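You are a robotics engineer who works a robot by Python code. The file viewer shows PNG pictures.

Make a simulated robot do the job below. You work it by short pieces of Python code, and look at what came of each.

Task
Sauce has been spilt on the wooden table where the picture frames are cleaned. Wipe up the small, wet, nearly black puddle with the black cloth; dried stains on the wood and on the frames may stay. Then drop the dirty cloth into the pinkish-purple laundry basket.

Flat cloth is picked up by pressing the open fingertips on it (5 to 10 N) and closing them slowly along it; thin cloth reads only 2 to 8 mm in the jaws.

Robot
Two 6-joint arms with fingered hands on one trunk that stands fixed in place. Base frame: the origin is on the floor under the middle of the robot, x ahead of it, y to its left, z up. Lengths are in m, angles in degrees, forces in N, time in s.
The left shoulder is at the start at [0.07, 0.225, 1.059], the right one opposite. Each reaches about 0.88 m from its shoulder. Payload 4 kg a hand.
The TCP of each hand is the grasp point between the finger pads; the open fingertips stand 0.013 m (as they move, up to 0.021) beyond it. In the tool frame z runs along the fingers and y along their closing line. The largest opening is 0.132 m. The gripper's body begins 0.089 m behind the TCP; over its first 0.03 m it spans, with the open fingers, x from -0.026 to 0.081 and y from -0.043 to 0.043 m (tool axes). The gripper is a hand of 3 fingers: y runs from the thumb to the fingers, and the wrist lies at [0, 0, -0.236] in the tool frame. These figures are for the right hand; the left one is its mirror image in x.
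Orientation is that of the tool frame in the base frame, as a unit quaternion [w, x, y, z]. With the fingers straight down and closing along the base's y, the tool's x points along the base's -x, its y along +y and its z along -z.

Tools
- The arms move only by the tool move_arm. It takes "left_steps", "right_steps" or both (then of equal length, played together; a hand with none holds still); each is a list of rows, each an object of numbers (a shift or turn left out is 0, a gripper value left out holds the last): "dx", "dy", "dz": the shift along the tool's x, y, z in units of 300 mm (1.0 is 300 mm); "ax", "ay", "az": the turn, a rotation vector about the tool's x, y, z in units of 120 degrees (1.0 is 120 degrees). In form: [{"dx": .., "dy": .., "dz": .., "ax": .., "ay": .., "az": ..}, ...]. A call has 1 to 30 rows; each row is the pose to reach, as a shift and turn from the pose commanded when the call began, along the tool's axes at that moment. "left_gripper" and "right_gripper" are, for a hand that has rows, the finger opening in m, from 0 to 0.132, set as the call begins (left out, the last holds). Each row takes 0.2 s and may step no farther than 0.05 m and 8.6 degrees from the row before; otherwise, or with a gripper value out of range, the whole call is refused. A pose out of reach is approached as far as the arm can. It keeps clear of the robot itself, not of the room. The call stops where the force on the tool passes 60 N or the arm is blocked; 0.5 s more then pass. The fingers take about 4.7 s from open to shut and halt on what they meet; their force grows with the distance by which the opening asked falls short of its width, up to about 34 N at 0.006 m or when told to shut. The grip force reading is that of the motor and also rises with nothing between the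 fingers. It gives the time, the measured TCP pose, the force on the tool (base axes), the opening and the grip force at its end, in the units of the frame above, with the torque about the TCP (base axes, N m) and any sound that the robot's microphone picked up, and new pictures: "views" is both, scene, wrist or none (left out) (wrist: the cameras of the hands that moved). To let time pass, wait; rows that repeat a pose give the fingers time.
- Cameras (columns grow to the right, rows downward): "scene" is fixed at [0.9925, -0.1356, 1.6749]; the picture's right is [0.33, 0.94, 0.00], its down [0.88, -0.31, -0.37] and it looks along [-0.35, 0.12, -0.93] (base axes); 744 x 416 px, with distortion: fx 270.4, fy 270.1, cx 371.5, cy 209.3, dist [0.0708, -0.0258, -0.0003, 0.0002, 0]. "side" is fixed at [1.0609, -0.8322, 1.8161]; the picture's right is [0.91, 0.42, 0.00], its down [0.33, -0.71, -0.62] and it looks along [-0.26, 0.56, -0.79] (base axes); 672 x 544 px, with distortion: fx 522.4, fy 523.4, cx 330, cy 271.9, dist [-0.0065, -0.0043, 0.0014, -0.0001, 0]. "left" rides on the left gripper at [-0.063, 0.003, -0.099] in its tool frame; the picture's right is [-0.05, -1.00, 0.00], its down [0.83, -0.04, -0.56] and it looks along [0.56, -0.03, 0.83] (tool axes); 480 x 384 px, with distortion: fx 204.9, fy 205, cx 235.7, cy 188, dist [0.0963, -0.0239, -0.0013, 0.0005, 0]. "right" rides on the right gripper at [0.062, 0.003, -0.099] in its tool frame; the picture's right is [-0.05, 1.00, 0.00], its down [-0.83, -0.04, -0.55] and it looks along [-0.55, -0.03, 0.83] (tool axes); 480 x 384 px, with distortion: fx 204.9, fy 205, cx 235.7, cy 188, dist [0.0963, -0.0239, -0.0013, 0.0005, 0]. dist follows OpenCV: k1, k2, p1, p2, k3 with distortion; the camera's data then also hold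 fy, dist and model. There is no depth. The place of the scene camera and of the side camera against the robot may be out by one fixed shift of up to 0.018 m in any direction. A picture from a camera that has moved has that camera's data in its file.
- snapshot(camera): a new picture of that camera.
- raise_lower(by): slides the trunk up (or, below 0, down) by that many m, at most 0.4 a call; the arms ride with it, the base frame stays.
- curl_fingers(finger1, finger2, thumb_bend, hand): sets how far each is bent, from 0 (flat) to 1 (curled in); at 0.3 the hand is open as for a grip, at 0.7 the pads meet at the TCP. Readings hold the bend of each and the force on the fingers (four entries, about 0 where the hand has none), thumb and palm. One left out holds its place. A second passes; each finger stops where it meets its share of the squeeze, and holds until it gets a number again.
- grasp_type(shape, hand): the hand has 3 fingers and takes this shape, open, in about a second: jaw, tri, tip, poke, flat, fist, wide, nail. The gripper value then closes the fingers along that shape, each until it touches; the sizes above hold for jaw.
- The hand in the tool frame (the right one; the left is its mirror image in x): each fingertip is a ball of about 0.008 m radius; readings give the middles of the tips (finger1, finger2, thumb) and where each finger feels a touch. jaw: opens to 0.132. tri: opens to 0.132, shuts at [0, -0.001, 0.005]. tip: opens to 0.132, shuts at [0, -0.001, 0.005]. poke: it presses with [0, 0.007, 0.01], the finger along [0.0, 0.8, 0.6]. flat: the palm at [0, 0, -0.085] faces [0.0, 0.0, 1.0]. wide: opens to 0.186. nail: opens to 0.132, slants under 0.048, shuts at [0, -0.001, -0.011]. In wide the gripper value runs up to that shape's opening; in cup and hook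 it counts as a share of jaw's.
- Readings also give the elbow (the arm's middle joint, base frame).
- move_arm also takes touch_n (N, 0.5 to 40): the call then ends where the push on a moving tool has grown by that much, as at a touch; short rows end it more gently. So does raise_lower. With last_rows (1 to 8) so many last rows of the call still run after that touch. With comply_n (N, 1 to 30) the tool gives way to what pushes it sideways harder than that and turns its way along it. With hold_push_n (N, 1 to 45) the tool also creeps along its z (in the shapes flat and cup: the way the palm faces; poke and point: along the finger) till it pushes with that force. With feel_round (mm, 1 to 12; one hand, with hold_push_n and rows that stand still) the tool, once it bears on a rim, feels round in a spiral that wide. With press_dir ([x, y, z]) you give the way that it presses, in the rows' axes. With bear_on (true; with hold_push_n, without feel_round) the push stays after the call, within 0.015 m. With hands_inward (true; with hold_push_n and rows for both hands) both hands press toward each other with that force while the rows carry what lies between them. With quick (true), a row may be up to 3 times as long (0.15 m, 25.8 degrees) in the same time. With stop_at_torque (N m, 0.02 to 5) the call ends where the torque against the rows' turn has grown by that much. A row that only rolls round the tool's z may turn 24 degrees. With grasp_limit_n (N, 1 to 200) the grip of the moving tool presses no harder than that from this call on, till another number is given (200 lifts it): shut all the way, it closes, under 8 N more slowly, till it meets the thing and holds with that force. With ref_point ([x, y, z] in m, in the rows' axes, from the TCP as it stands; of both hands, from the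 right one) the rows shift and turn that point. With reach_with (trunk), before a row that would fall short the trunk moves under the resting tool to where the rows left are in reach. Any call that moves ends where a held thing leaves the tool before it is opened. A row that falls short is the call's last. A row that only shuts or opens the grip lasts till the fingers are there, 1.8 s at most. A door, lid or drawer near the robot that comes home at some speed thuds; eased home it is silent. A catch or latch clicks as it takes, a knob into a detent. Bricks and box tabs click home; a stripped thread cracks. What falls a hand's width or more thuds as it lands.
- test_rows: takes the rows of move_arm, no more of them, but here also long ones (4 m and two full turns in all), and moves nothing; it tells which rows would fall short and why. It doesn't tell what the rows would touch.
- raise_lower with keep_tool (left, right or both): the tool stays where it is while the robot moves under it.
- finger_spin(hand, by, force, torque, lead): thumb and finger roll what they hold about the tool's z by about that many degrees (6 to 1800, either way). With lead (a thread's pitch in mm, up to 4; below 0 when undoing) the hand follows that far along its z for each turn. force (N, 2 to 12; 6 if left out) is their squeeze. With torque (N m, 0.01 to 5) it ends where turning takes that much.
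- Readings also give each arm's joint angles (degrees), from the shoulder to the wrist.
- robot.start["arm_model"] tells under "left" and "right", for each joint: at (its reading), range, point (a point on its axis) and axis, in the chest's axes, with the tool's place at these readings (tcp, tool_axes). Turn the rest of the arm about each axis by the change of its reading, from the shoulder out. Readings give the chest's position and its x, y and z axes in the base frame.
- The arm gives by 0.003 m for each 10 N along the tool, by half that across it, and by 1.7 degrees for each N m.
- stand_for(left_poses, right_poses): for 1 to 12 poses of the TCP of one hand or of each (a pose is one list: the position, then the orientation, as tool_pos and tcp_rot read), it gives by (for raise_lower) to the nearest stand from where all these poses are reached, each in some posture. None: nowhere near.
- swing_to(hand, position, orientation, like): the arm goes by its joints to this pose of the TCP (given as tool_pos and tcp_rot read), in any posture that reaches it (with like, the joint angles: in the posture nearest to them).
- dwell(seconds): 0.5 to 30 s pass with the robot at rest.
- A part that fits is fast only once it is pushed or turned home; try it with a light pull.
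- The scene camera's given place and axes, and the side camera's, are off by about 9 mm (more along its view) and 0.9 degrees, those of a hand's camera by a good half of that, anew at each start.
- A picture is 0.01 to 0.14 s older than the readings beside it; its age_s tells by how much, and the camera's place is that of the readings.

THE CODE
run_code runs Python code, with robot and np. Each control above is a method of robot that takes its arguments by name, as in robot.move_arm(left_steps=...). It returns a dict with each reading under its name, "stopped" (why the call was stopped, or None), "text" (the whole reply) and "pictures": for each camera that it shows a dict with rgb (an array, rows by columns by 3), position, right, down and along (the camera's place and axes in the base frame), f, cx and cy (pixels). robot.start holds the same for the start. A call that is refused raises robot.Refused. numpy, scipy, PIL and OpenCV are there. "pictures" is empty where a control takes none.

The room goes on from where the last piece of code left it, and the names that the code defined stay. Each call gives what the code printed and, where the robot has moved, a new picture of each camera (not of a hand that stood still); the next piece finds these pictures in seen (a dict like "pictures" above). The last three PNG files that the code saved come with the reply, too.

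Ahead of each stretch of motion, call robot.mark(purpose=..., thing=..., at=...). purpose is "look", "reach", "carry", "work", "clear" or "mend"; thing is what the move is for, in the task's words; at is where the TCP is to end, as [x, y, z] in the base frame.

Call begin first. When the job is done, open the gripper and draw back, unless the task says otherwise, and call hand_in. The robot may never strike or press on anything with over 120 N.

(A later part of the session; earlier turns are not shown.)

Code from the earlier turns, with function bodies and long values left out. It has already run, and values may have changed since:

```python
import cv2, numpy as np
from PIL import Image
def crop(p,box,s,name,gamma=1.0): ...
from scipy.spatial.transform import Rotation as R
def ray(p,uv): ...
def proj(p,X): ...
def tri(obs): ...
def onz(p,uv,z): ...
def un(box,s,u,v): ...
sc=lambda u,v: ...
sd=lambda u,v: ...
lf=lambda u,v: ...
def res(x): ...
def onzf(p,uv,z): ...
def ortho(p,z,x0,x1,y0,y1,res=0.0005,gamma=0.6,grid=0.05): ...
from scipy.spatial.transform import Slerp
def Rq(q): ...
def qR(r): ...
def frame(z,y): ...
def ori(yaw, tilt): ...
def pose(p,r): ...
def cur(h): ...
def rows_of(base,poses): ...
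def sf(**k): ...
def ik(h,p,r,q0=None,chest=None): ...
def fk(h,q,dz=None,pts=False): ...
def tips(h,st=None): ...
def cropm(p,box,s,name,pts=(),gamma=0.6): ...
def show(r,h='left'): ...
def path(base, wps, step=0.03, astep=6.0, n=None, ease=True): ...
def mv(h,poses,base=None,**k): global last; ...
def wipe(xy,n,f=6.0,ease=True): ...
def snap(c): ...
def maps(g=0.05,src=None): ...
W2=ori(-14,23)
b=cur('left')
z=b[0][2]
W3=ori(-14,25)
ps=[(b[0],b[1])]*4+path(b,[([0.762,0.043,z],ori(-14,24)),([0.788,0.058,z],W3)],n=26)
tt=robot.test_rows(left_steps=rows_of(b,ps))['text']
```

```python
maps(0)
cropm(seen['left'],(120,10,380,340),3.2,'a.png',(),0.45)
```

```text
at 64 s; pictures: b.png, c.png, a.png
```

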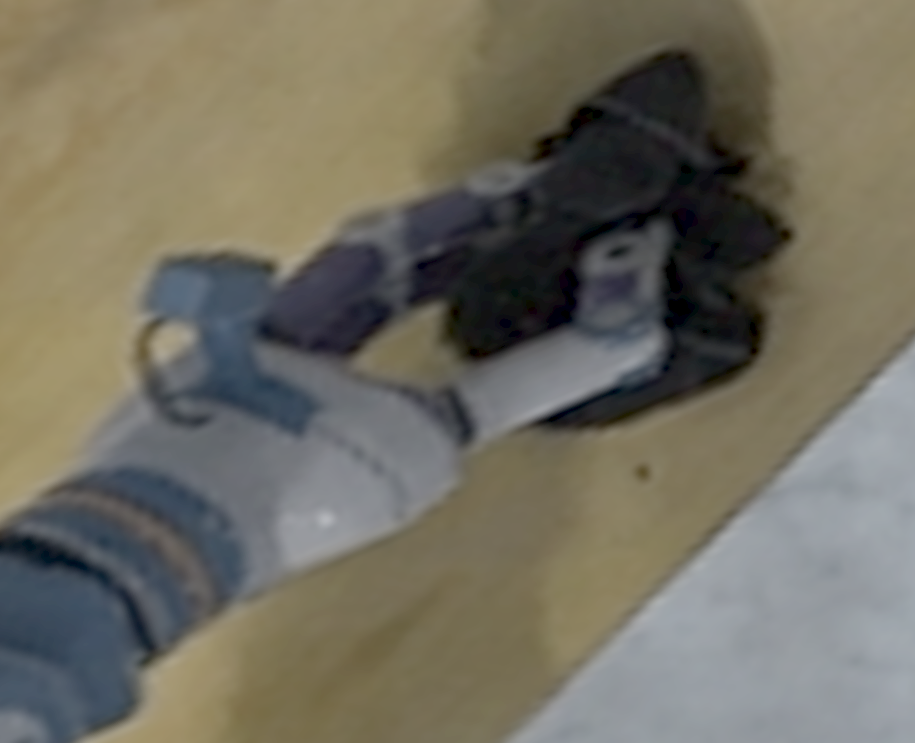

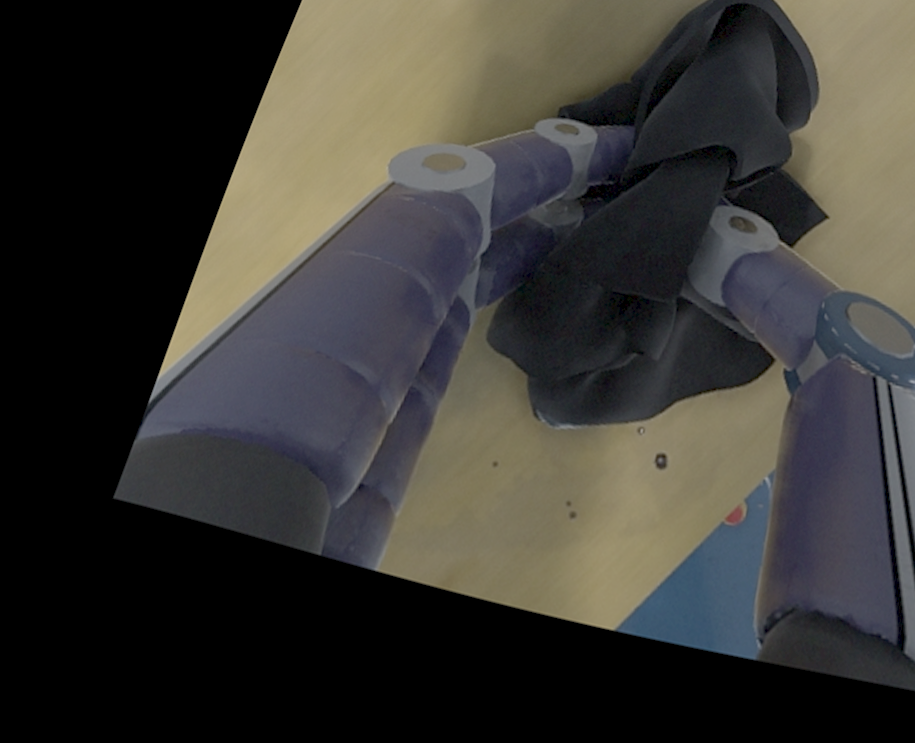

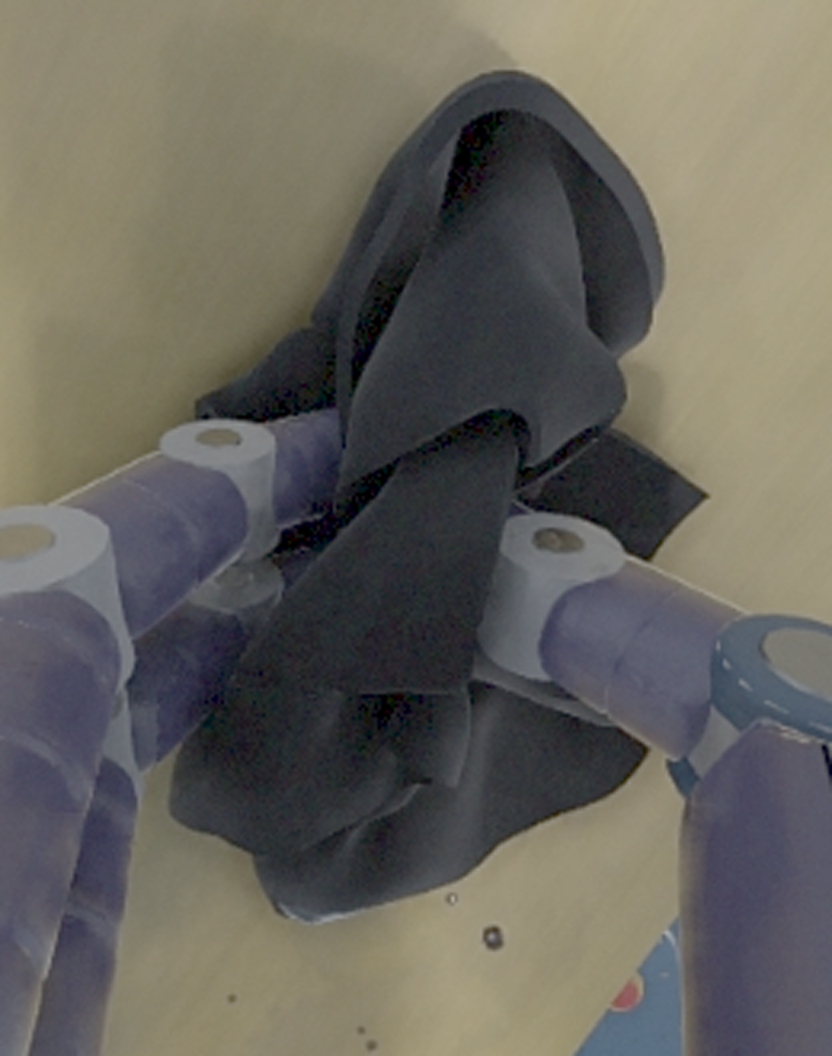

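```python
b=cur('left');z=b[0][2]
ps=path(b,[([0.722,0.052,z],ori(-13,23)),([0.699,0.078,z],ori(-12,21)),([0.705,0.125,z],ori(-10,19))],n=30)
tt=robot.test_rows(left_steps=rows_of(b,ps))['text'];print(tt)
if tt.startswith('every'):
    robot.mark(purpose='work',thing='puddle of sauce',at=[0.705,0.125,0.765])
    r=mv('left',ps,hold_push_n=6.0,press_dir=[float(v) for v in b[1].inv().apply([0,0,-1])]);show(r)
    last=robot.dwell(seconds=2)
```

```text
every row is in reach
left fingertips at the last pose, as now bent (base frame): [[0.717, 0.129, 0.76], [0.694, 0.131, 0.754], [0.702, 0.11, 0.759]]
stopped: None t 70.5
  left tool_pos [0.7039, 0.1248, 0.7641]
  left tcp_rot [0.17, 0.085, 0.982, -0.016]
  left contact_force [-0.9, -1.5, 6.4]
  left grip_width 0.0151
  left grip_force 33.4
  left finger forces [0.1, 0.1, 0.0, 0.0, 0.0, 0.1]
  left fingertips [[-0.012, 0.0063, 0.0035], [0.0112, 0.0043, 0.0009], [-0.0003, -0.0149, 0.0006]]
  left joint angles [120.8, -11.3, 0.0, 73.9, 12.3, -26.1, 80.8]
  chest [0.0192, 0.0003, 1.0578]
at 73 s; pictures: scene, left, side
```

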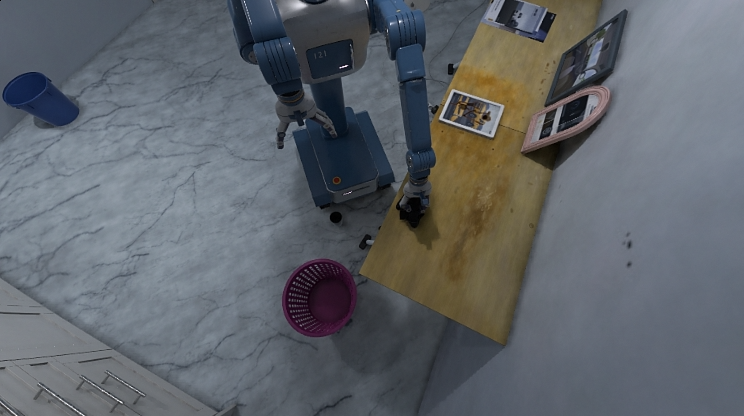

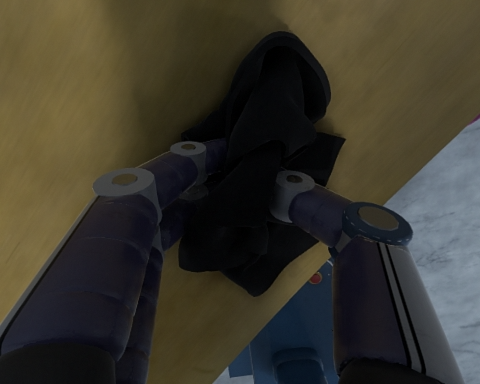

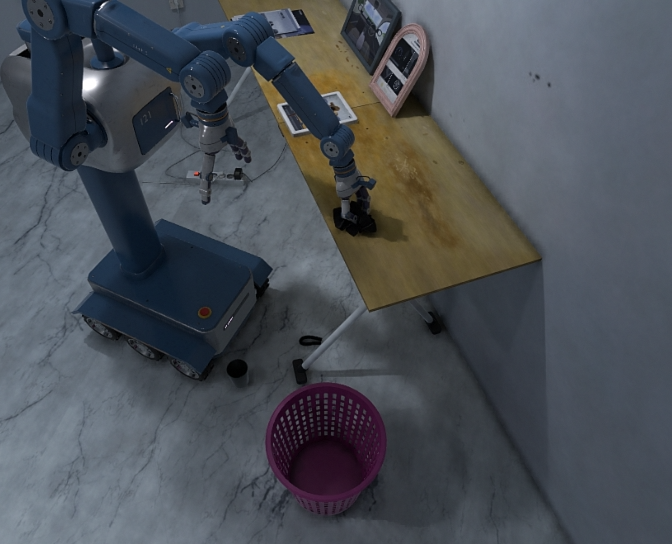

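```python
maps(0)
cropm(seen['left'],(60,0,440,340),2.8,'c.png',(),0.45)
```

```text
at 73 s; pictures: a.png, b.png, c.png
```

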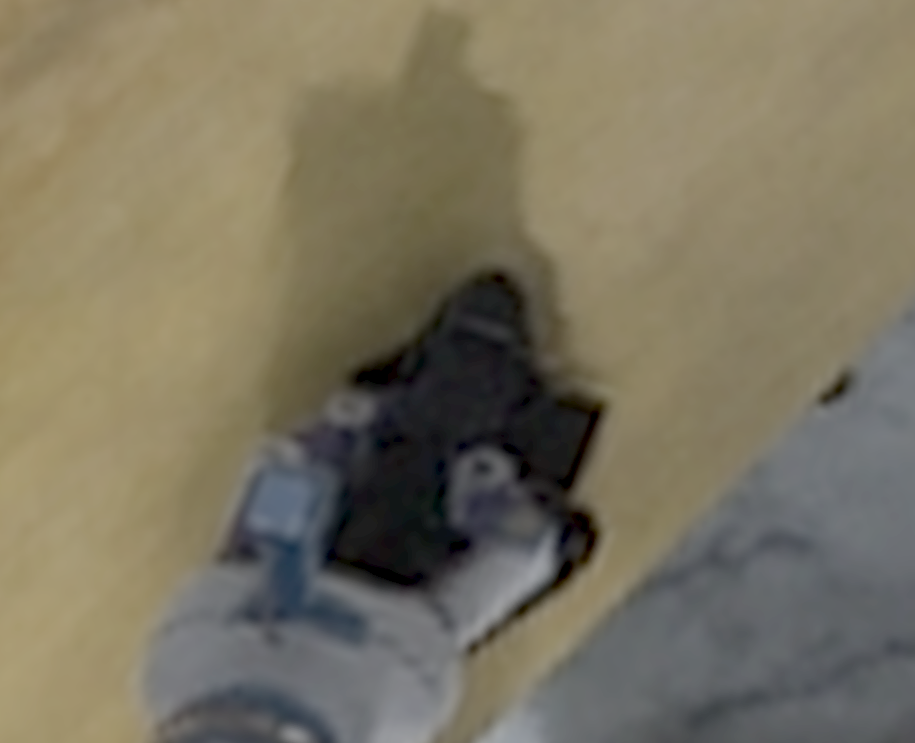

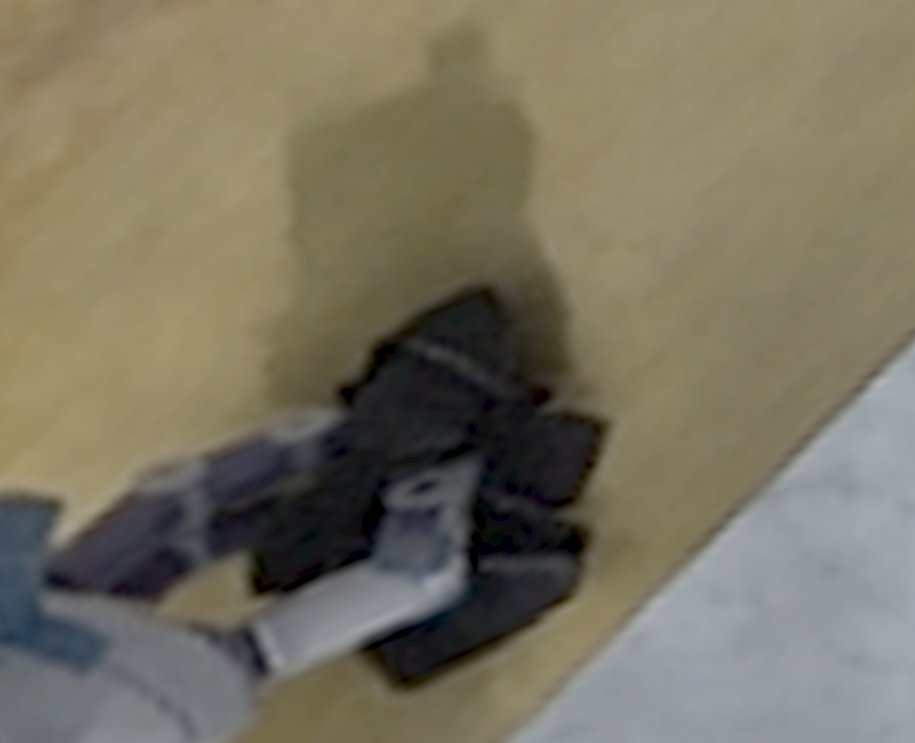

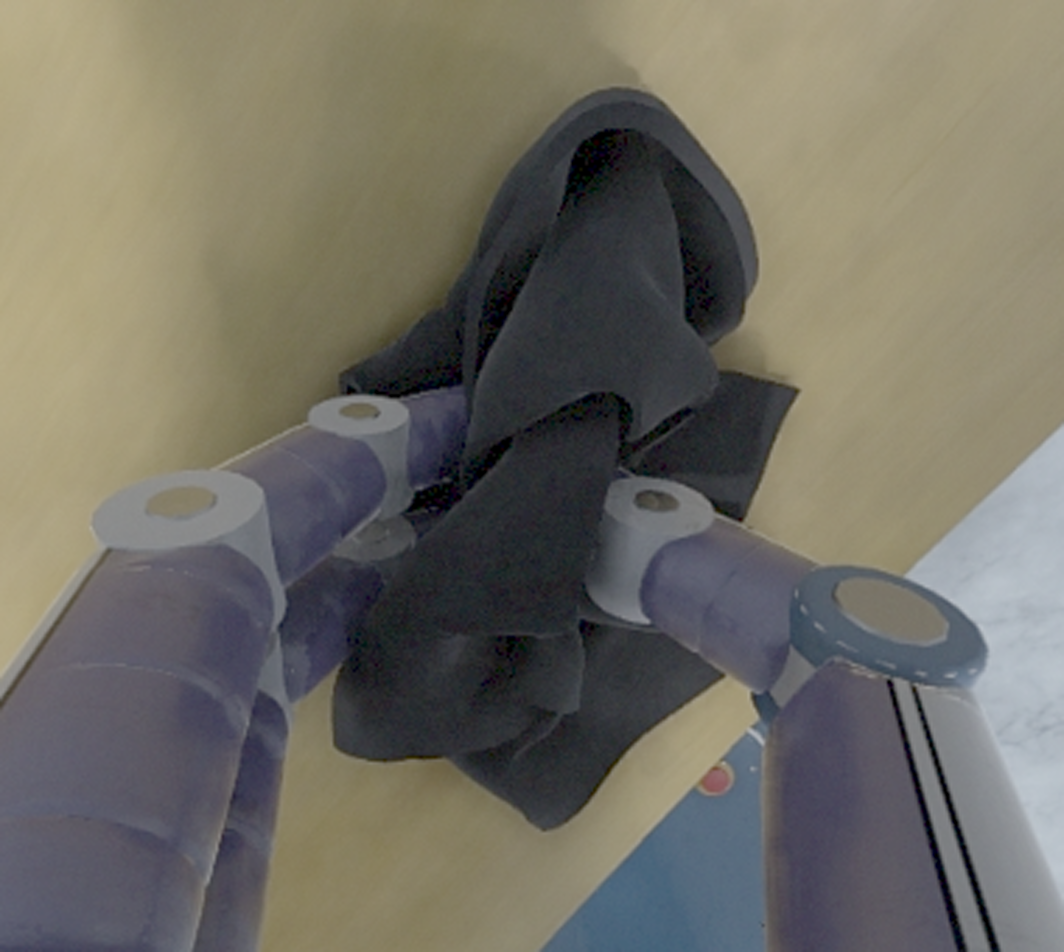

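```python
def chain(h,ps,q=None,dz=None,every=1):
    q=q if q is not None else last[h+'_joint angles']
    for i,(p,r_) in enumerate(ps):
        q,e=ik(h,p,r_,q,dz)
        if i%every==0 or i==len(ps)-1: print('  ',np.round(p,3),q,e)
    return q
for PL,hd,tl in (([0.64,0.12,1.0],-110,20),([0.63,0.14,1.0],-100,20),([0.65,0.13,1.0],-95,20),([0.64,0.15,1.02],-95,22)):
    RL=ori(hd,tl);RR=ori(hd+180,90-tl)
    G=np.array(PL)+RL.apply([-0.05,-0.01,-0.01]);PG=G-RR.apply([0,0,0.08])
    print(PL,hd,tl)
    chain('left',path(cur('left'),[(PL,RL)],n=8),every=99)
    q=chain('right',path(cur('right'),[(PG,RR)],n=8),every=99);q=chain('right',[(G,RR)],q)
```

```text
[0.64, 0.12, 1.0] -110 20
   [0.698 0.124 0.784] [124.  -10.1   0.   76.3  18.7 -27.9  66. ] 0.0
   [0.64 0.12 1.  ] [133.   -3.1   0.   52.   21.1 -86.5 -20.4] 0.0
   [ 0.503 -0.146  1.062] [170.  -11.4   0.   96.   15.9 -69.4 -97.5] 6.9
   [0.59  0.012 1.054] [ 153.7   -9.7    0.    84.6   67.1  -64.6 -172. ] 103.0
   [0.616 0.082 1.026] [ 145.2  -18.8    0.    74.8   75.1  -62.  -172. ] 95.6
[0.63, 0.14, 1.0] -100 20
   [0.698 0.126 0.784] [124.2 -10.1   0.   76.7  18.3 -27.6  67.1] 0.0
   [0.63 0.14 1.  ] [138.8  -0.6   0.   62.6  20.5 -79.4 -14.2] 0.0
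   [ 0.504 -0.145  1.062] [170.  -11.2   0.   96.1  16.3 -69.5 -98.4] 5.5
   [0.6   0.025 1.054] [ 140.8   -7.9    0.    66.    64.3  -77.2 -172. ] 102.0
   [0.613 0.099 1.026] [ 132.7  -15.9    0.    56.6   70.4  -73.8 -172. ] 93.8
[0.65, 0.13, 1.0] -95 20
   [0.699 0.125 0.784] [124.  -10.2   0.   76.2  17.8 -27.8  68.1] 0.0
   [0.65 0.13 1.  ] [135.7  -1.6   0.   57.1  21.4 -79.7  -8.2] 0.0
   [ 0.506 -0.146  1.062] [170.  -10.8   0.   96.1  16.2 -69.2 -98.8] 3.2
   [0.63  0.013 1.054] [ 100.5   -2.1    0.     2.    69.3 -100.1 -170.5] 79.9
   [0.636 0.087 1.026] [  97.8   -9.3    0.     2.    69.3  -91.2 -170.5] 72.5
[0.64, 0.15, 1.02] -95 22
   [0.698 0.127 0.786] [124.4 -10.    0.   76.7  18.2 -27.6  67.5] 0.0
   [0.64 0.15 1.02] [138.5   1.5   0.   58.9  21.  -81.5  -9.7] 0.0
   [ 0.506 -0.144  1.064] [170.  -11.2   0.   95.6  16.4 -69.9 -98.7] 3.7
   [0.62  0.035 1.078] [ 129.5   -6.7    0.    45.6   64.3  -86.8 -172. ] 78.7
   [0.626 0.108 1.048] [ 122.8  -14.     0.    38.8   68.6  -81.5 -172. ] 71.9
at 73 s; pictures: none, as the robot has not moved
```

```python
FL=R.from_rotvec([0,0,np.pi])
for PL,hd,tl in (([0.66,0.11,1.0],-120,20),([0.66,0.12,0.98],-115,20),([0.65,0.13,1.0],-105,20),([0.66,0.10,0.98],-125,15)):
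    RL=ori(hd,tl);RR=ori(hd+180,90-tl)*FL
    G=np.array(PL)+RL.apply([-0.05,-0.01,-0.01]);PG=G-RR.apply([0,0,0.08])
    print(PL,hd,tl)
    chain('left',path(cur('left'),[(PL,RL)],n=8),every=99)
    q=chain('right',path(cur('right'),[(PG,RR)],n=8),every=2);q=chain('right',[(G,RR)],q)
print('basket')
for t,z,dz in ((58,0.68,0),(45,0.75,0),(45,0.6,-0.15),(50,0.55,-0.15),(42,0.55,-0.25)):
    print(t,z,dz,ik('right',[0.81,-0.333,z],ori(-8,t)*FL,[100,8,0,50,0,-20,90],dz))
```

```text
[0.66, 0.11, 1.0] -120 20
   [0.7   0.124 0.784] [123.7 -10.    0.   75.7  18.8 -28.3  65. ] 0.0
   [0.66 0.11 1.  ] [121.1  -4.2   0.   29.8  20.2 -98.9 -24.9] 0.0
   [ 0.503 -0.146  1.062] [165.9  -8.8   0.   91.   15.3 -77.  -83. ] 0.0
   [ 0.529 -0.101  1.059] [158.5  -2.3   0.   86.4  30.4 -78.7 -61. ] 0.0
   [ 0.558 -0.048  1.057] [157.    0.9   0.   95.9  55.9 -67.2 -44.8] 0.0
   [ 0.584 -0.002  1.055] [158.5  -5.8   0.  109.6  92.  -59.  -42.4] 0.0
   [0.592 0.012 1.054] [159.1 -11.6   0.  113.5 106.7 -59.5 -41. ] 0.0
   [0.63  0.077 1.026] [151.2 -23.    0.  103.  116.3 -59.8 -37.3] 0.4
[0.66, 0.12, 0.98] -115 20
   [0.7   0.124 0.782] [123.5 -10.    0.   75.7  18.6 -28.1  65.6] 0.0
   [0.66 0.12 0.98] [124.5  -3.1   0.   39.9  20.1 -91.4 -23.4] 0.0
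   [ 0.504 -0.146  1.06 ] [165.6  -8.9   0.   90.8  15.3 -77.1 -83.2] 0.0
   [ 0.532 -0.099  1.052] [156.7  -2.9   0.   84.7  30.1 -79.8 -61.9] 0.0
   [ 0.564 -0.045  1.044] [153.2   0.3   0.   92.1  54.8 -69.9 -45.8] 0.0
   [0.592 0.002 1.036] [153.   -4.8   0.  104.6  88.3 -61.6 -43. ] 0.0
   [0.601 0.017 1.034] [153.1  -9.3   0.  108.5 102.1 -61.5 -42.4] 0.0
   [0.633 0.085 1.006] [145.9 -20.9   0.   98.7 112.2 -61.5 -39.2] 0.0
[0.65, 0.13, 1.0] -105 20
   [0.699 0.125 0.784] [123.9 -10.1   0.   76.1  18.3 -27.9  66.7] 0.0
   [0.65 0.13 1.  ] [132.2  -1.8   0.   50.7  20.6 -85.7 -16.2] 0.0
   [ 0.505 -0.146  1.062] [165.2  -9.1   0.   89.8  14.9 -78.  -83.6] 0.0
   [ 0.535 -0.099  1.059] [154.4  -3.6   0.   79.7  28.8 -84.6 -62.3] 0.0
   [ 0.57  -0.044  1.057] [149.   -0.3   0.   82.3  50.9 -78.7 -43.3] 0.0
   [0.6   0.003 1.055] [148.6  -2.7   0.   93.   77.2 -68.9 -36. ] 0.0
   [0.61  0.018 1.054] [148.8  -5.2   0.   96.9  88.1 -66.8 -35. ] 0.0
   [0.629 0.091 1.026] [143.  -16.7   0.   90.1  99.2 -66.3 -33.9] 0.0
[0.66, 0.1, 0.98] -125 15
   [0.7   0.123 0.782] [123.4 -10.2   0.   75.3  18.1 -28.6  65.4] 0.0
   [0.66 0.1  0.98] [122.8  -7.2   0.   35.2  16.9 -93.7 -29.1] 0.0
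   [ 0.502 -0.147  1.059] [166.   -8.3   0.   91.8  15.6 -76.3 -83.2] 0.0
   [ 0.525 -0.103  1.049] [159.2  -0.5   0.   90.2  31.7 -75.5 -63.2] 0.0
   [ 0.551 -0.052  1.037] [157.3   3.7   0.  103.   61.1 -62.4 -52.8] 0.0
   [ 0.574 -0.009  1.027] [156.6  -5.5   0.  117.9 105.2 -60.5 -56.8] 0.0
   [0.581 0.005 1.023] [156.5 -13.8   0.  121.8 121.8 -65.  -54.1] 0.0
   [0.626 0.068 1.003] [147.9 -23.    0.  108.4 127.9 -64.1 -48. ] 7.8
basket
58 0.68 0 (array([95.5,  9.1,  0. , 60.2, -1.3, 23.7, 90. ]), 0.0)
45 0.75 0 (array([108.4,   9.9,   0. ,  62.3, -85.1,  -1.1, 172. ]), 1.3)
45 0.6 -0.15 (array([108.4,   9.9,   0. ,  62.3, -85.1,  -1.1, 172. ]), 1.3)
50 0.55 -0.15 (array([1.006e+02, 9.400e+00, 0.000e+00, 6.030e+01, 1.000e-01, 1.080e+01,
       8.790e+01]), 0.0)
42 0.55 -0.25 (array([114.9,  10.1,   0. ,  63.7, -15.7,  -8.1, 101.9]), 0.0)
at 73 s; pictures: none, as the robot has not moved
```

```python
PL=np.array([0.655,0.12,1.0]);RL=ori(-110,20);RR=ori(70,70)*FL
robot.mark(purpose='carry',thing='dirty cloth',at=PL.tolist())
r=mv('left',path(cur('left'),[([0.703,0.125,0.81],ori(-11,19)),([0.685,0.125,0.89],ori(-35,19))],step=0.025));show(r)
```

```text
stopped: None t 75.1
  left tool_pos [0.6837, 0.1245, 0.8877]
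  left tcp_rot [0.156, 0.294, 0.942, -0.051]
  left contact_force [0.5, -0.3, -0.4]
  left grip_width 0.0106
  left grip_force 15.7
  left finger forces [0.0, 0.0, 0.0, 0.1, 0.0, 0.2]
  left fingertips [[-0.0116, 0.006, 0.0044], [0.0114, 0.0052, 0.0024], [0.0005, -0.0157, 0.0035]]
  left joint angles [135.5, -7.6, 0.0, 77.4, 21.8, -42.0, 47.1]
  chest [0.0213, -0.0001, 1.0582]
at 76 s; pictures: scene, left, side
```

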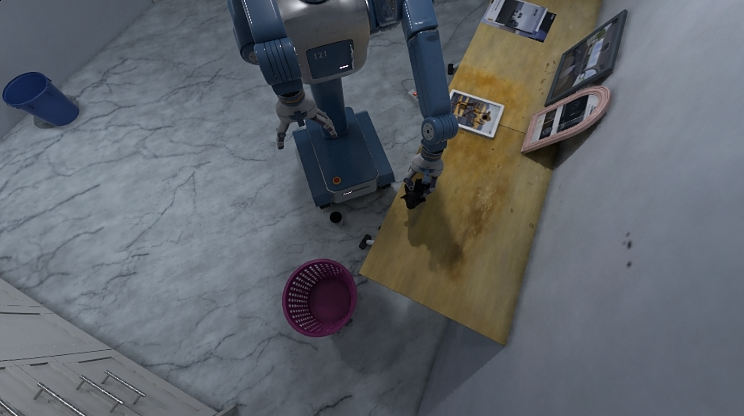

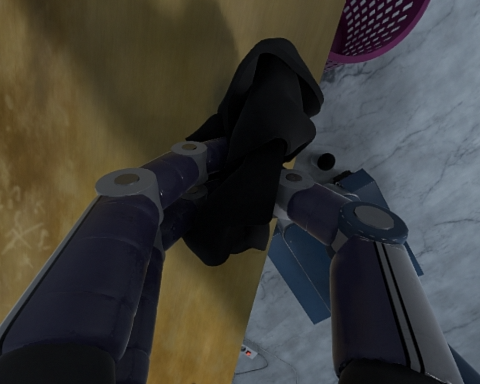

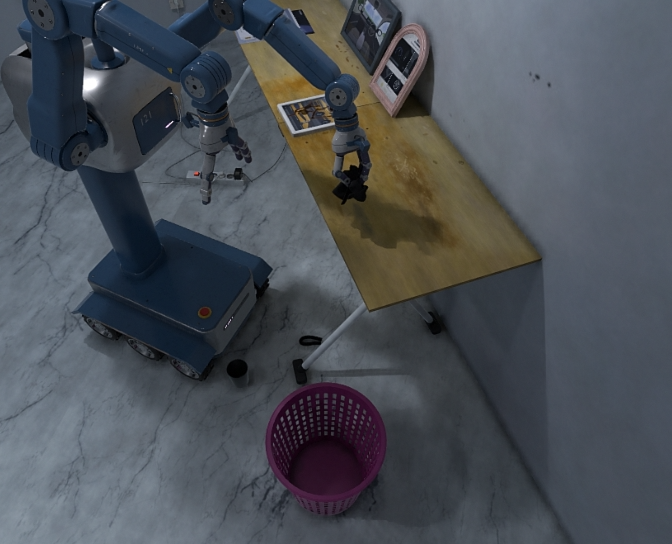

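```python
cropm(seen['side'],(305,150,425,280),8,'a.png',(),0.55)
cropm(seen['scene'],(370,165,460,260),10,'b.png',(),0.55)
cropm(seen['left'],(0,0,480,384),2.3,'c.png',(),0.5)
```

```text
at 76 s; pictures: a.png, b.png, c.png
```

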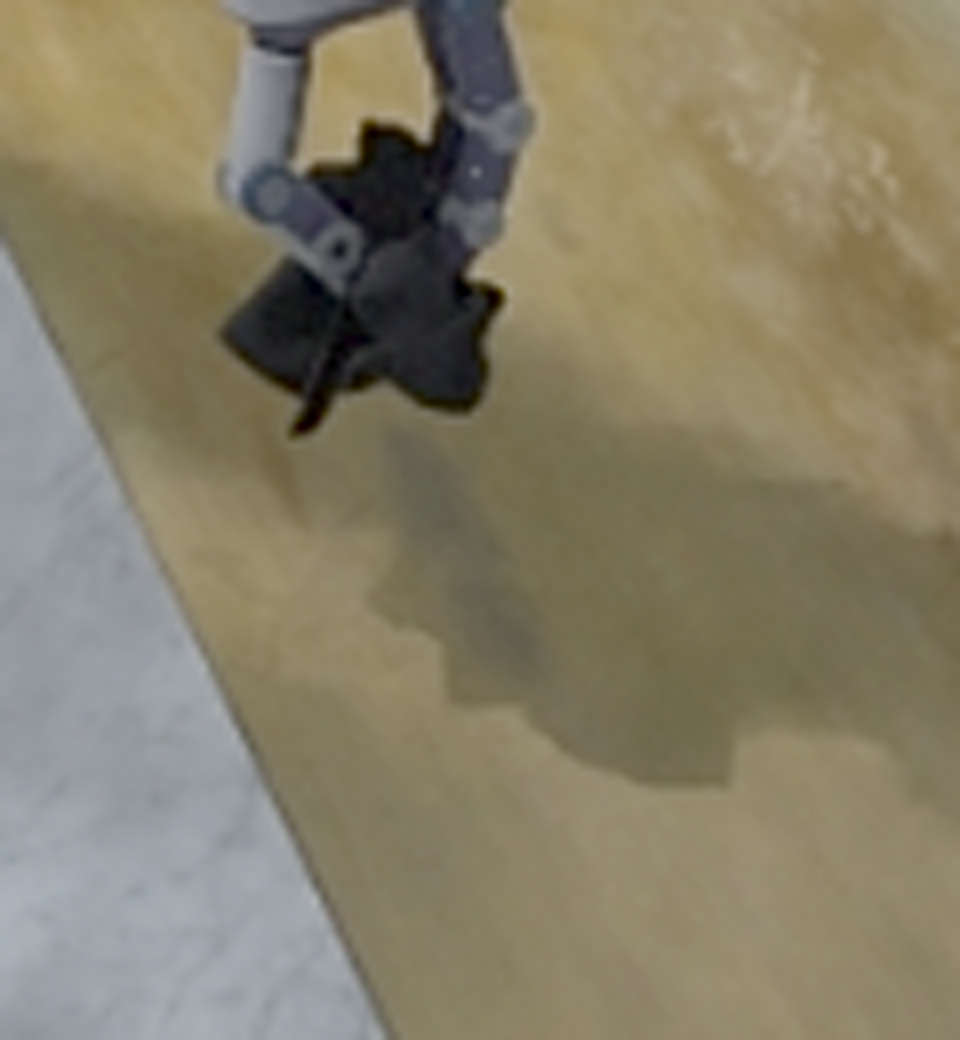

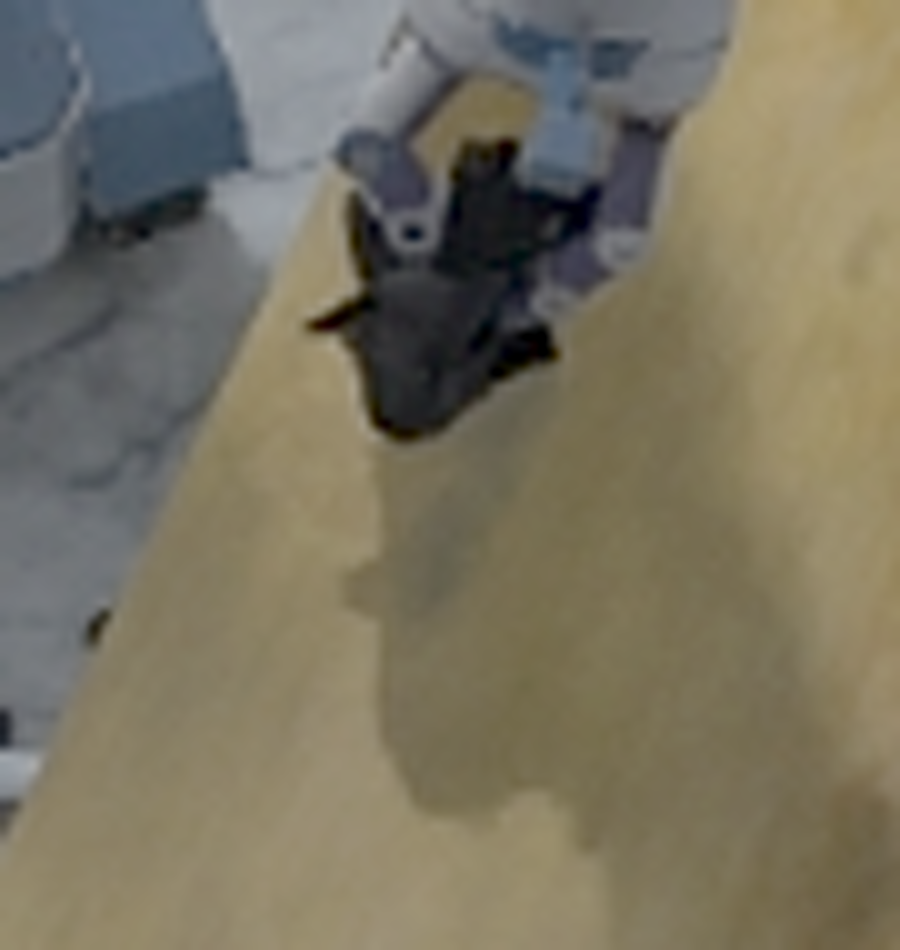

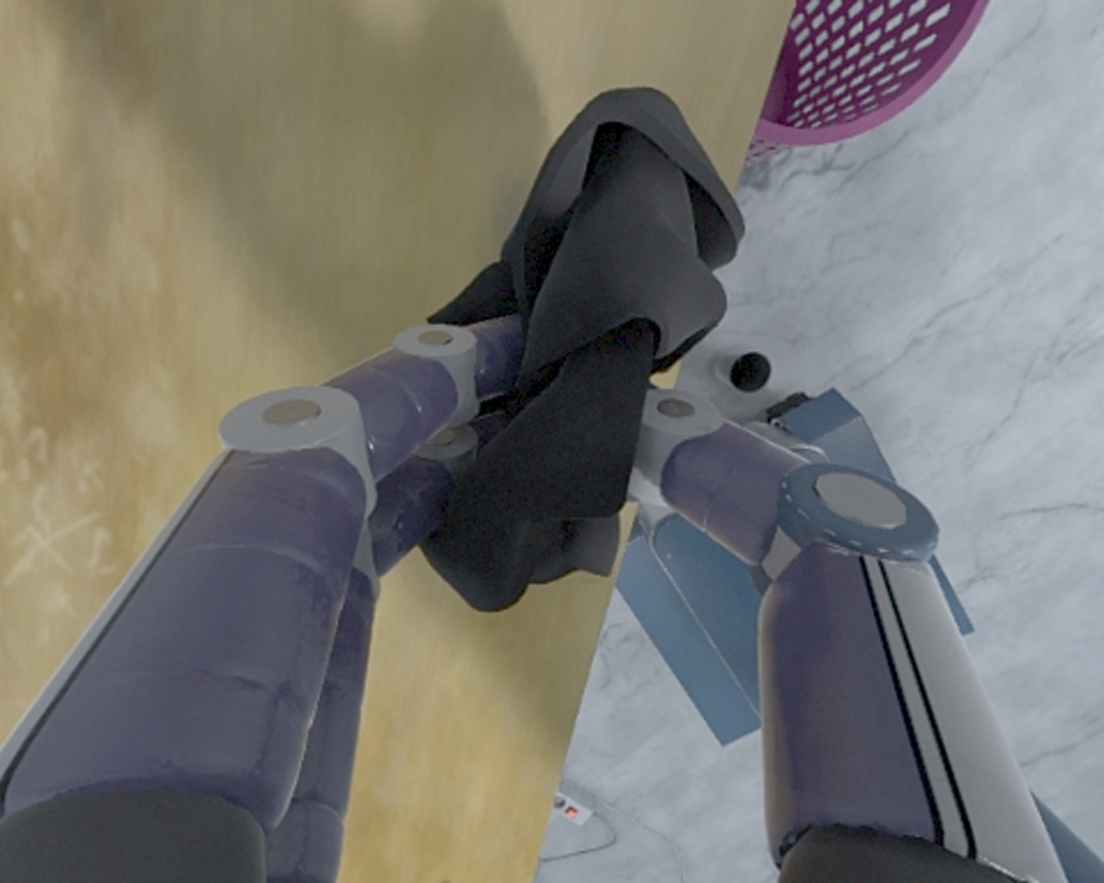

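```python
G=PL+RL.apply([-0.047,-0.012,0.0]);PG=G-RR.apply([0,0,0.075])
n=20
bl=cur('left');br=cur('right')
pl=path(bl,[(PL,RL)],n=n)
pr=path(br,[([0.55,-0.075,1.05],Slerp([0,1],R.concatenate([br[1],RR]))(0.5)),(PG,RR)],n=n)
chain('right',pr,every=3);chain('left',pl,every=5)
rl=rows_of(bl,pl);rr=rows_of(br,pr)
def maxstep(b,ps):
    a=[b]+ps
    return max(np.linalg.norm(np.array(a[i+1][0])-a[i][0]) for i in range(len(ps))),max(np.degrees((a[i][1].inv()*a[i+1][1]).magnitude()) for i in range(len(ps)))
print(maxstep(bl,pl),maxstep(br,pr))
print(robot.test_rows(left_steps=rl+rl[-1:],right_steps=rr+rows_of(br,[(G,RR)]))['text'])
print(robot.test_rows(left_steps=rl,right_steps=rr)['text'])
```

```text
[ 0.499 -0.156  1.061] [167.9 -10.4   0.   93.2  12.7 -75.  -88.3] 0.0
   [ 0.512 -0.135  1.058] [162.1  -7.    0.   87.3  18.  -79.6 -77.7] 0.0
   [ 0.53  -0.107  1.054] [156.2  -3.4   0.   82.9  27.2 -81.9 -64.6] 0.0
   [ 0.55  -0.075  1.05 ] [152.4  -0.5   0.   83.4  39.7 -79.2 -52.3] 0.0
   [ 0.57  -0.042  1.047] [150.8   0.5   0.   88.8  55.1 -72.7 -43.9] 0.0
   [ 0.588 -0.012  1.044] [150.7  -1.3   0.   96.1  73.1 -66.6 -40.5] 0.0
   [0.601 0.011 1.042] [150.9  -5.4   0.  101.9  90.3 -63.9 -39.5] 0.0
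   [0.605 0.016 1.042] [150.9  -6.7   0.  103.2  94.7 -63.6 -39.3] 0.0
   [0.683 0.124 0.891] [135.8  -7.3   0.   77.1  22.2 -43.1  44.7] 0.0
   [0.676 0.123 0.917] [136.3  -4.9   0.   73.3  23.6 -51.8  26.7] 0.0
   [0.668 0.122 0.951] [134.9  -3.    0.   64.5  23.1 -66.    6.4] 0.0
   [0.659 0.121 0.983] [131.4  -2.6   0.   52.4  21.7 -81.1 -10.5] 0.0
   [0.655 0.12  1.   ] [128.6  -2.9   0.   44.1  20.8 -89.8 -19. ] 0.0
(np.float64(0.007235292976564168), np.float64(4.6966506457379475)) (np.float64(0.013042143796188828), np.float64(7.716796764577566))
right hand would fall short: row 21 (row 21: the arm would meet the robot's body; short by 0.016 m and 0.0 degrees; the last pose is in reach with the trunk moved by -0.1 m; with reach_with the robot looks for a place from which the rows are in reach)
left fingertips at the last pose, as now bent (base frame): [[0.657, 0.106, 0.999], [0.664, 0.129, 0.994], [0.64, 0.125, 0.997]]
right fingertips at the last pose, as now bent (base frame): [[0.699, 0.066, 1.026], [0.696, 0.059, 1.004], [0.557, 0.113, 1.015]]
every row is in reach
left fingertips at the last pose, as now bent (base frame): [[0.657, 0.106, 0.999], [0.664, 0.129, 0.994], [0.64, 0.125, 0.997]]
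right fingertips at the last pose, as now bent (base frame): [[0.675, 0.0, 1.052], [0.672, -0.007, 1.029], [0.533, 0.047, 1.041]]
at 76 s; pictures: scene, side
```

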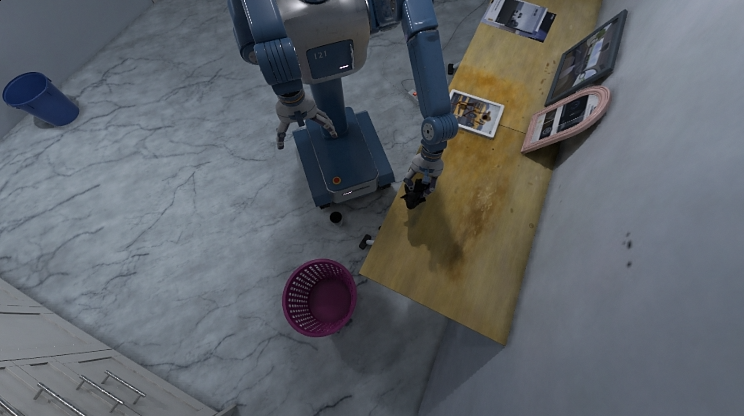

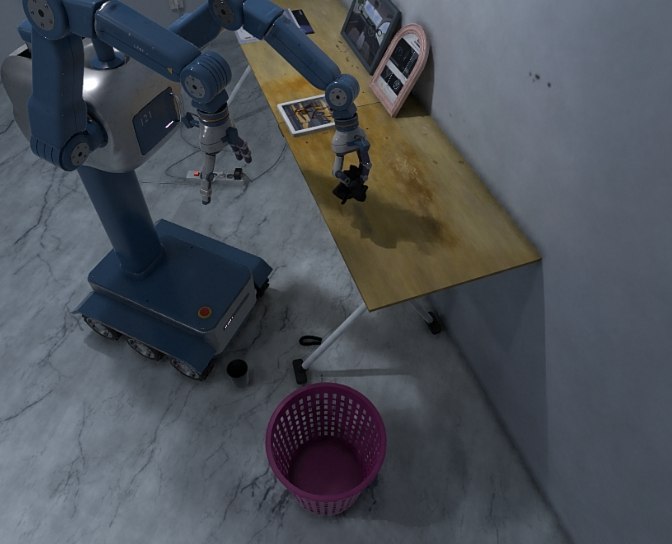

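```python
def tst(PL,RL,RR,off,**k):
    G=PL+RL.apply(off);PG=G-RR.apply([0,0,0.075])
    pl=path(bl,[(PL,RL)],n=4);pr=path(br,[(PG,RR)],n=4)
    try: t=robot.test_rows(left_steps=rows_of(bl,pl+pl[-1:]),right_steps=rows_of(br,pr+[(G,RR)]),**k)['text']
    except Exception as e: t='EXC '+str(e)
    return t.split('\n')[0][:170]
print('grip',tst(PL,RL,RR,[-0.047,-0.012,0],right_gripper=0.07))
print('shift y',tst(PL+[0,-0.03,0],RL,RR,[-0.047,-0.012,0]))
print('lower',tst(PL+[0,0,-0.04],RL,RR,[-0.047,-0.012,0]))
print('off z',tst(PL,RL,RR,[-0.047,-0.012,0.015]))
print('off x',tst(PL,RL,RR,[-0.065,-0.012,0.0]))
for t in (85,100,115):
    print('tilt',t,tst(PL,RL,ori(70,t)*FL,[-0.047,-0.012,0]))
print('right only',robot.test_rows(right_steps=rows_of(br,[(PG,RR),(G,RR)]),left_steps=rows_of(bl,[([0.66,0.3,0.9],bl[1])]*2))['text'][:200])
```

```text
grip right hand would fall short: row 5 (row 5: the arm would meet the robot's body; short by 0.016 m and 0.0 degrees; the last pose is in reach with the trunk moved by -0.1 m
shift y every row is in reach
lower right hand would fall short: row 5 (row 5: the arm would meet the robot's body; short by 0.014 m and 0.0 degrees; the last pose is in reach with the trunk moved by 0.1 m;
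off z right hand would fall short: row 5 (row 5: the arm would meet the robot's body; short by 0.011 m and 0.0 degrees; the last pose is in reach with the trunk moved by -0.1 m
off x every row is in reach
tilt 85 every row is in reach
tilt 100 every row is in reach
tilt 115 every row is in reach
right only right hand would fall short: row 2 (row 2: the arm would meet the robot's body; short by 0.014 m and 0.0 degrees; the last pose is in reach with the trunk moved by -0.1 m; with reach_with the robot lo
at 76 s; pictures: scene, side
```

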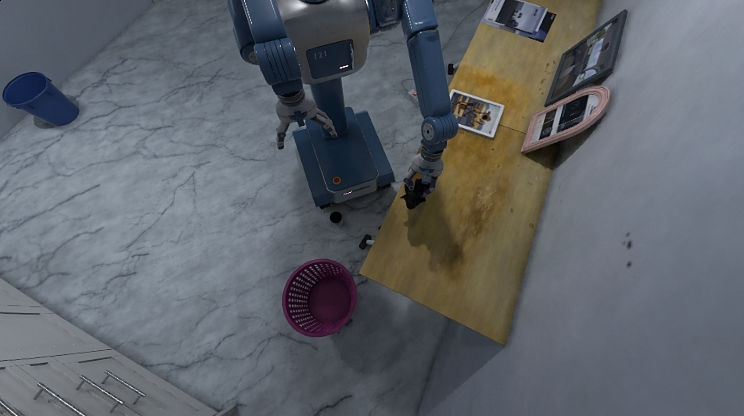

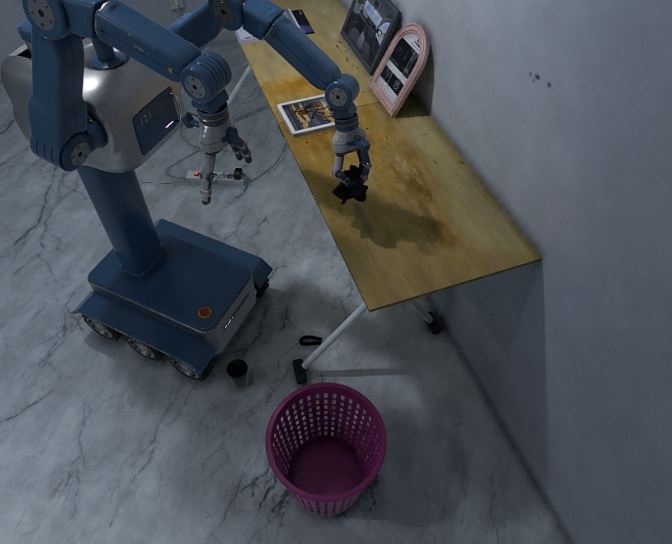

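```python
PL=np.array([0.66,0.09,0.985]);RL=ori(-108,20);RR=ori(72,75)*FL
t1=tst(PL,RL,RR,[-0.03,-0.012,0]);print(t1)
G=PL+RL.apply([-0.047,-0.012,0.0]);PG=G-RR.apply([0,0,0.07])
n=20
pl=path(bl,[(PL,RL)],n=n)
pr=path(br,[([0.552,-0.09,1.04],Slerp([0,1],R.concatenate([br[1],RR]))(0.5)),(PG,RR)],n=n)
print(maxstep(bl,pl),maxstep(br,pr))
chain('right',pr,every=5)
rl=rows_of(bl,pl);rr=rows_of(br,pr)
t2=robot.test_rows(left_steps=rl,right_steps=rr)['text'];print(t2)
if t1.startswith('every') and t2.startswith('every'):
    robot.mark(purpose='reach',thing='dirty cloth',at=G.tolist())
    last=r=robot.move_arm(left_steps=rl,right_steps=rr,right_gripper=0.075)
    show(r);show(r,'right')
```

```text
every row is in reach
(np.float64(0.006606814059682547), np.float64(4.5719176760896785)) (np.float64(0.012157690973341042), np.float64(7.745627682135969))
   [ 0.499 -0.157  1.061] [167.8 -10.2   0.   93.2  12.6 -75.  -88.4] 0.0
   [ 0.524 -0.125  1.051] [157.   -2.8   0.   83.8  23.  -81.9 -70.5] 0.0
   [ 0.559 -0.081  1.037] [148.7   3.7   0.   83.6  43.4 -78.8 -52.4] 0.0
   [ 0.595 -0.037  1.025] [145.3   4.6   0.   94.   71.2 -69.2 -45.8] 0.0
   [ 0.614 -0.013  1.019] [144.    0.9   0.  100.9  92.1 -66.7 -46.1] 0.0
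every row is in reach
left fingertips at the last pose, as now bent (base frame): [[0.662, 0.076, 0.984], [0.669, 0.099, 0.978], [0.645, 0.095, 0.982]]
right fingertips at the last pose, as now bent (base frame): [[0.684, -0.027, 1.03], [0.682, -0.033, 1.007], [0.541, 0.015, 1.019]]
stopped: None t 80.8
  left tool_pos [0.6597, 0.0912, 0.985]
  left tcp_rot [0.101, 0.796, 0.579, -0.143]
  left contact_force [-0.3, -1.0, 0.5]
  left grip_width 0.0077
  left grip_force 34.3
  left finger forces [0.1, 0.0, 0.0, 0.0, 0.1, 0.1]
  left fingertips [[-0.012, 0.003, 0.0053], [0.0119, 0.0035, 0.0017], [-0.0003, -0.0147, 0.0025]]
  left joint angles [126.7, -5.7, 0.0, 43.2, 22.7, -87.8, -15.5]
  chest [0.0212, -0.0, 1.0582]
stopped: None t 80.8
  right tool_pos [0.6117, -0.0113, 1.0199]
  right tcp_rot [-0.359, 0.641, 0.466, 0.493]
  right contact_force [-0.3, -0.1, 0.2]
  right grip_width 0.0745
  right grip_force 0.1
  right finger forces [0.0, 0.0, 0.1, 0.1, 0.0, 0.0]
  right fingertips [[0.0118, 0.0449, 0.0055], [-0.0121, 0.0452, 0.005], [-0.0001, -0.0475, 0.0043]]
  right joint angles [144.3, 0.8, 0.0, 101.4, 92.3, -66.9, -46.4]
  chest [0.0212, -0.0, 1.0582]
at 81 s; pictures: scene, right, left, side
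```

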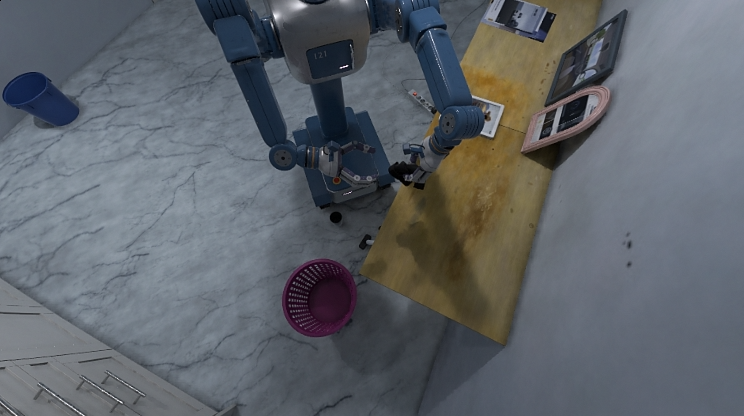

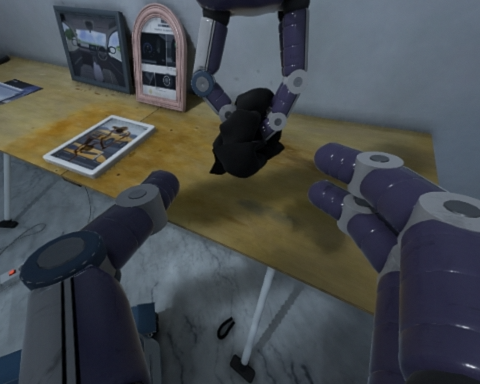

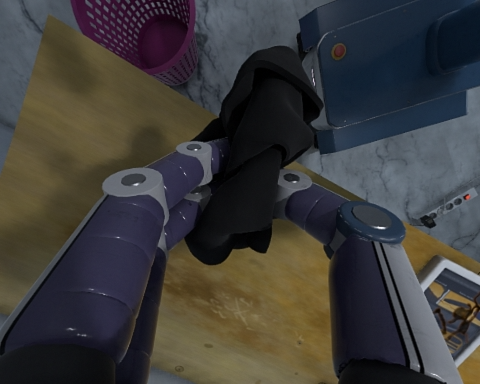

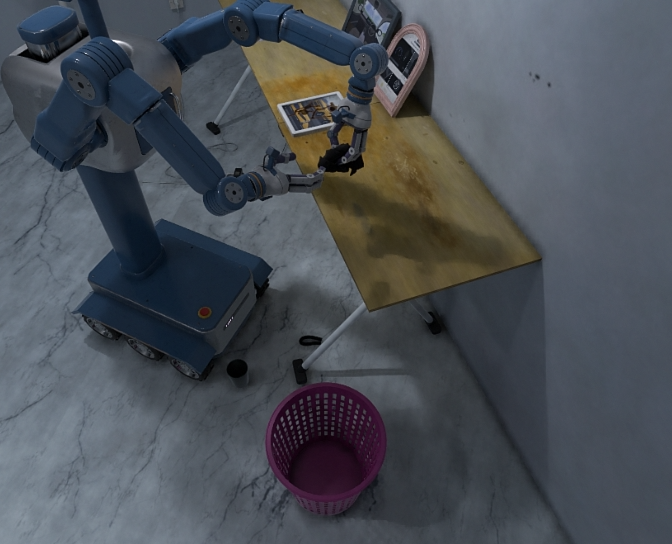

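```python
pL,rL=cur('left');pR,rR=cur('right')
G=pL+rL.apply([-0.047,-0.012,0.0])
pts=np.r_[tips('left'),[G],G+rR.apply([[0.012,0,0.005],[-0.012,0,0.005]])]
cropm(seen['right'],(180,60,330,200),7,'a.png',pts,0.45)
cropm(seen['left'],(170,20,350,210),5,'b.png',pts,0.45)
cropm(seen['side'],(290,115,390,200),10,'c.png',pts,0.45)
H=dict(seen)
```

```text
at 81 s; pictures: a.png, b.png, c.png
```

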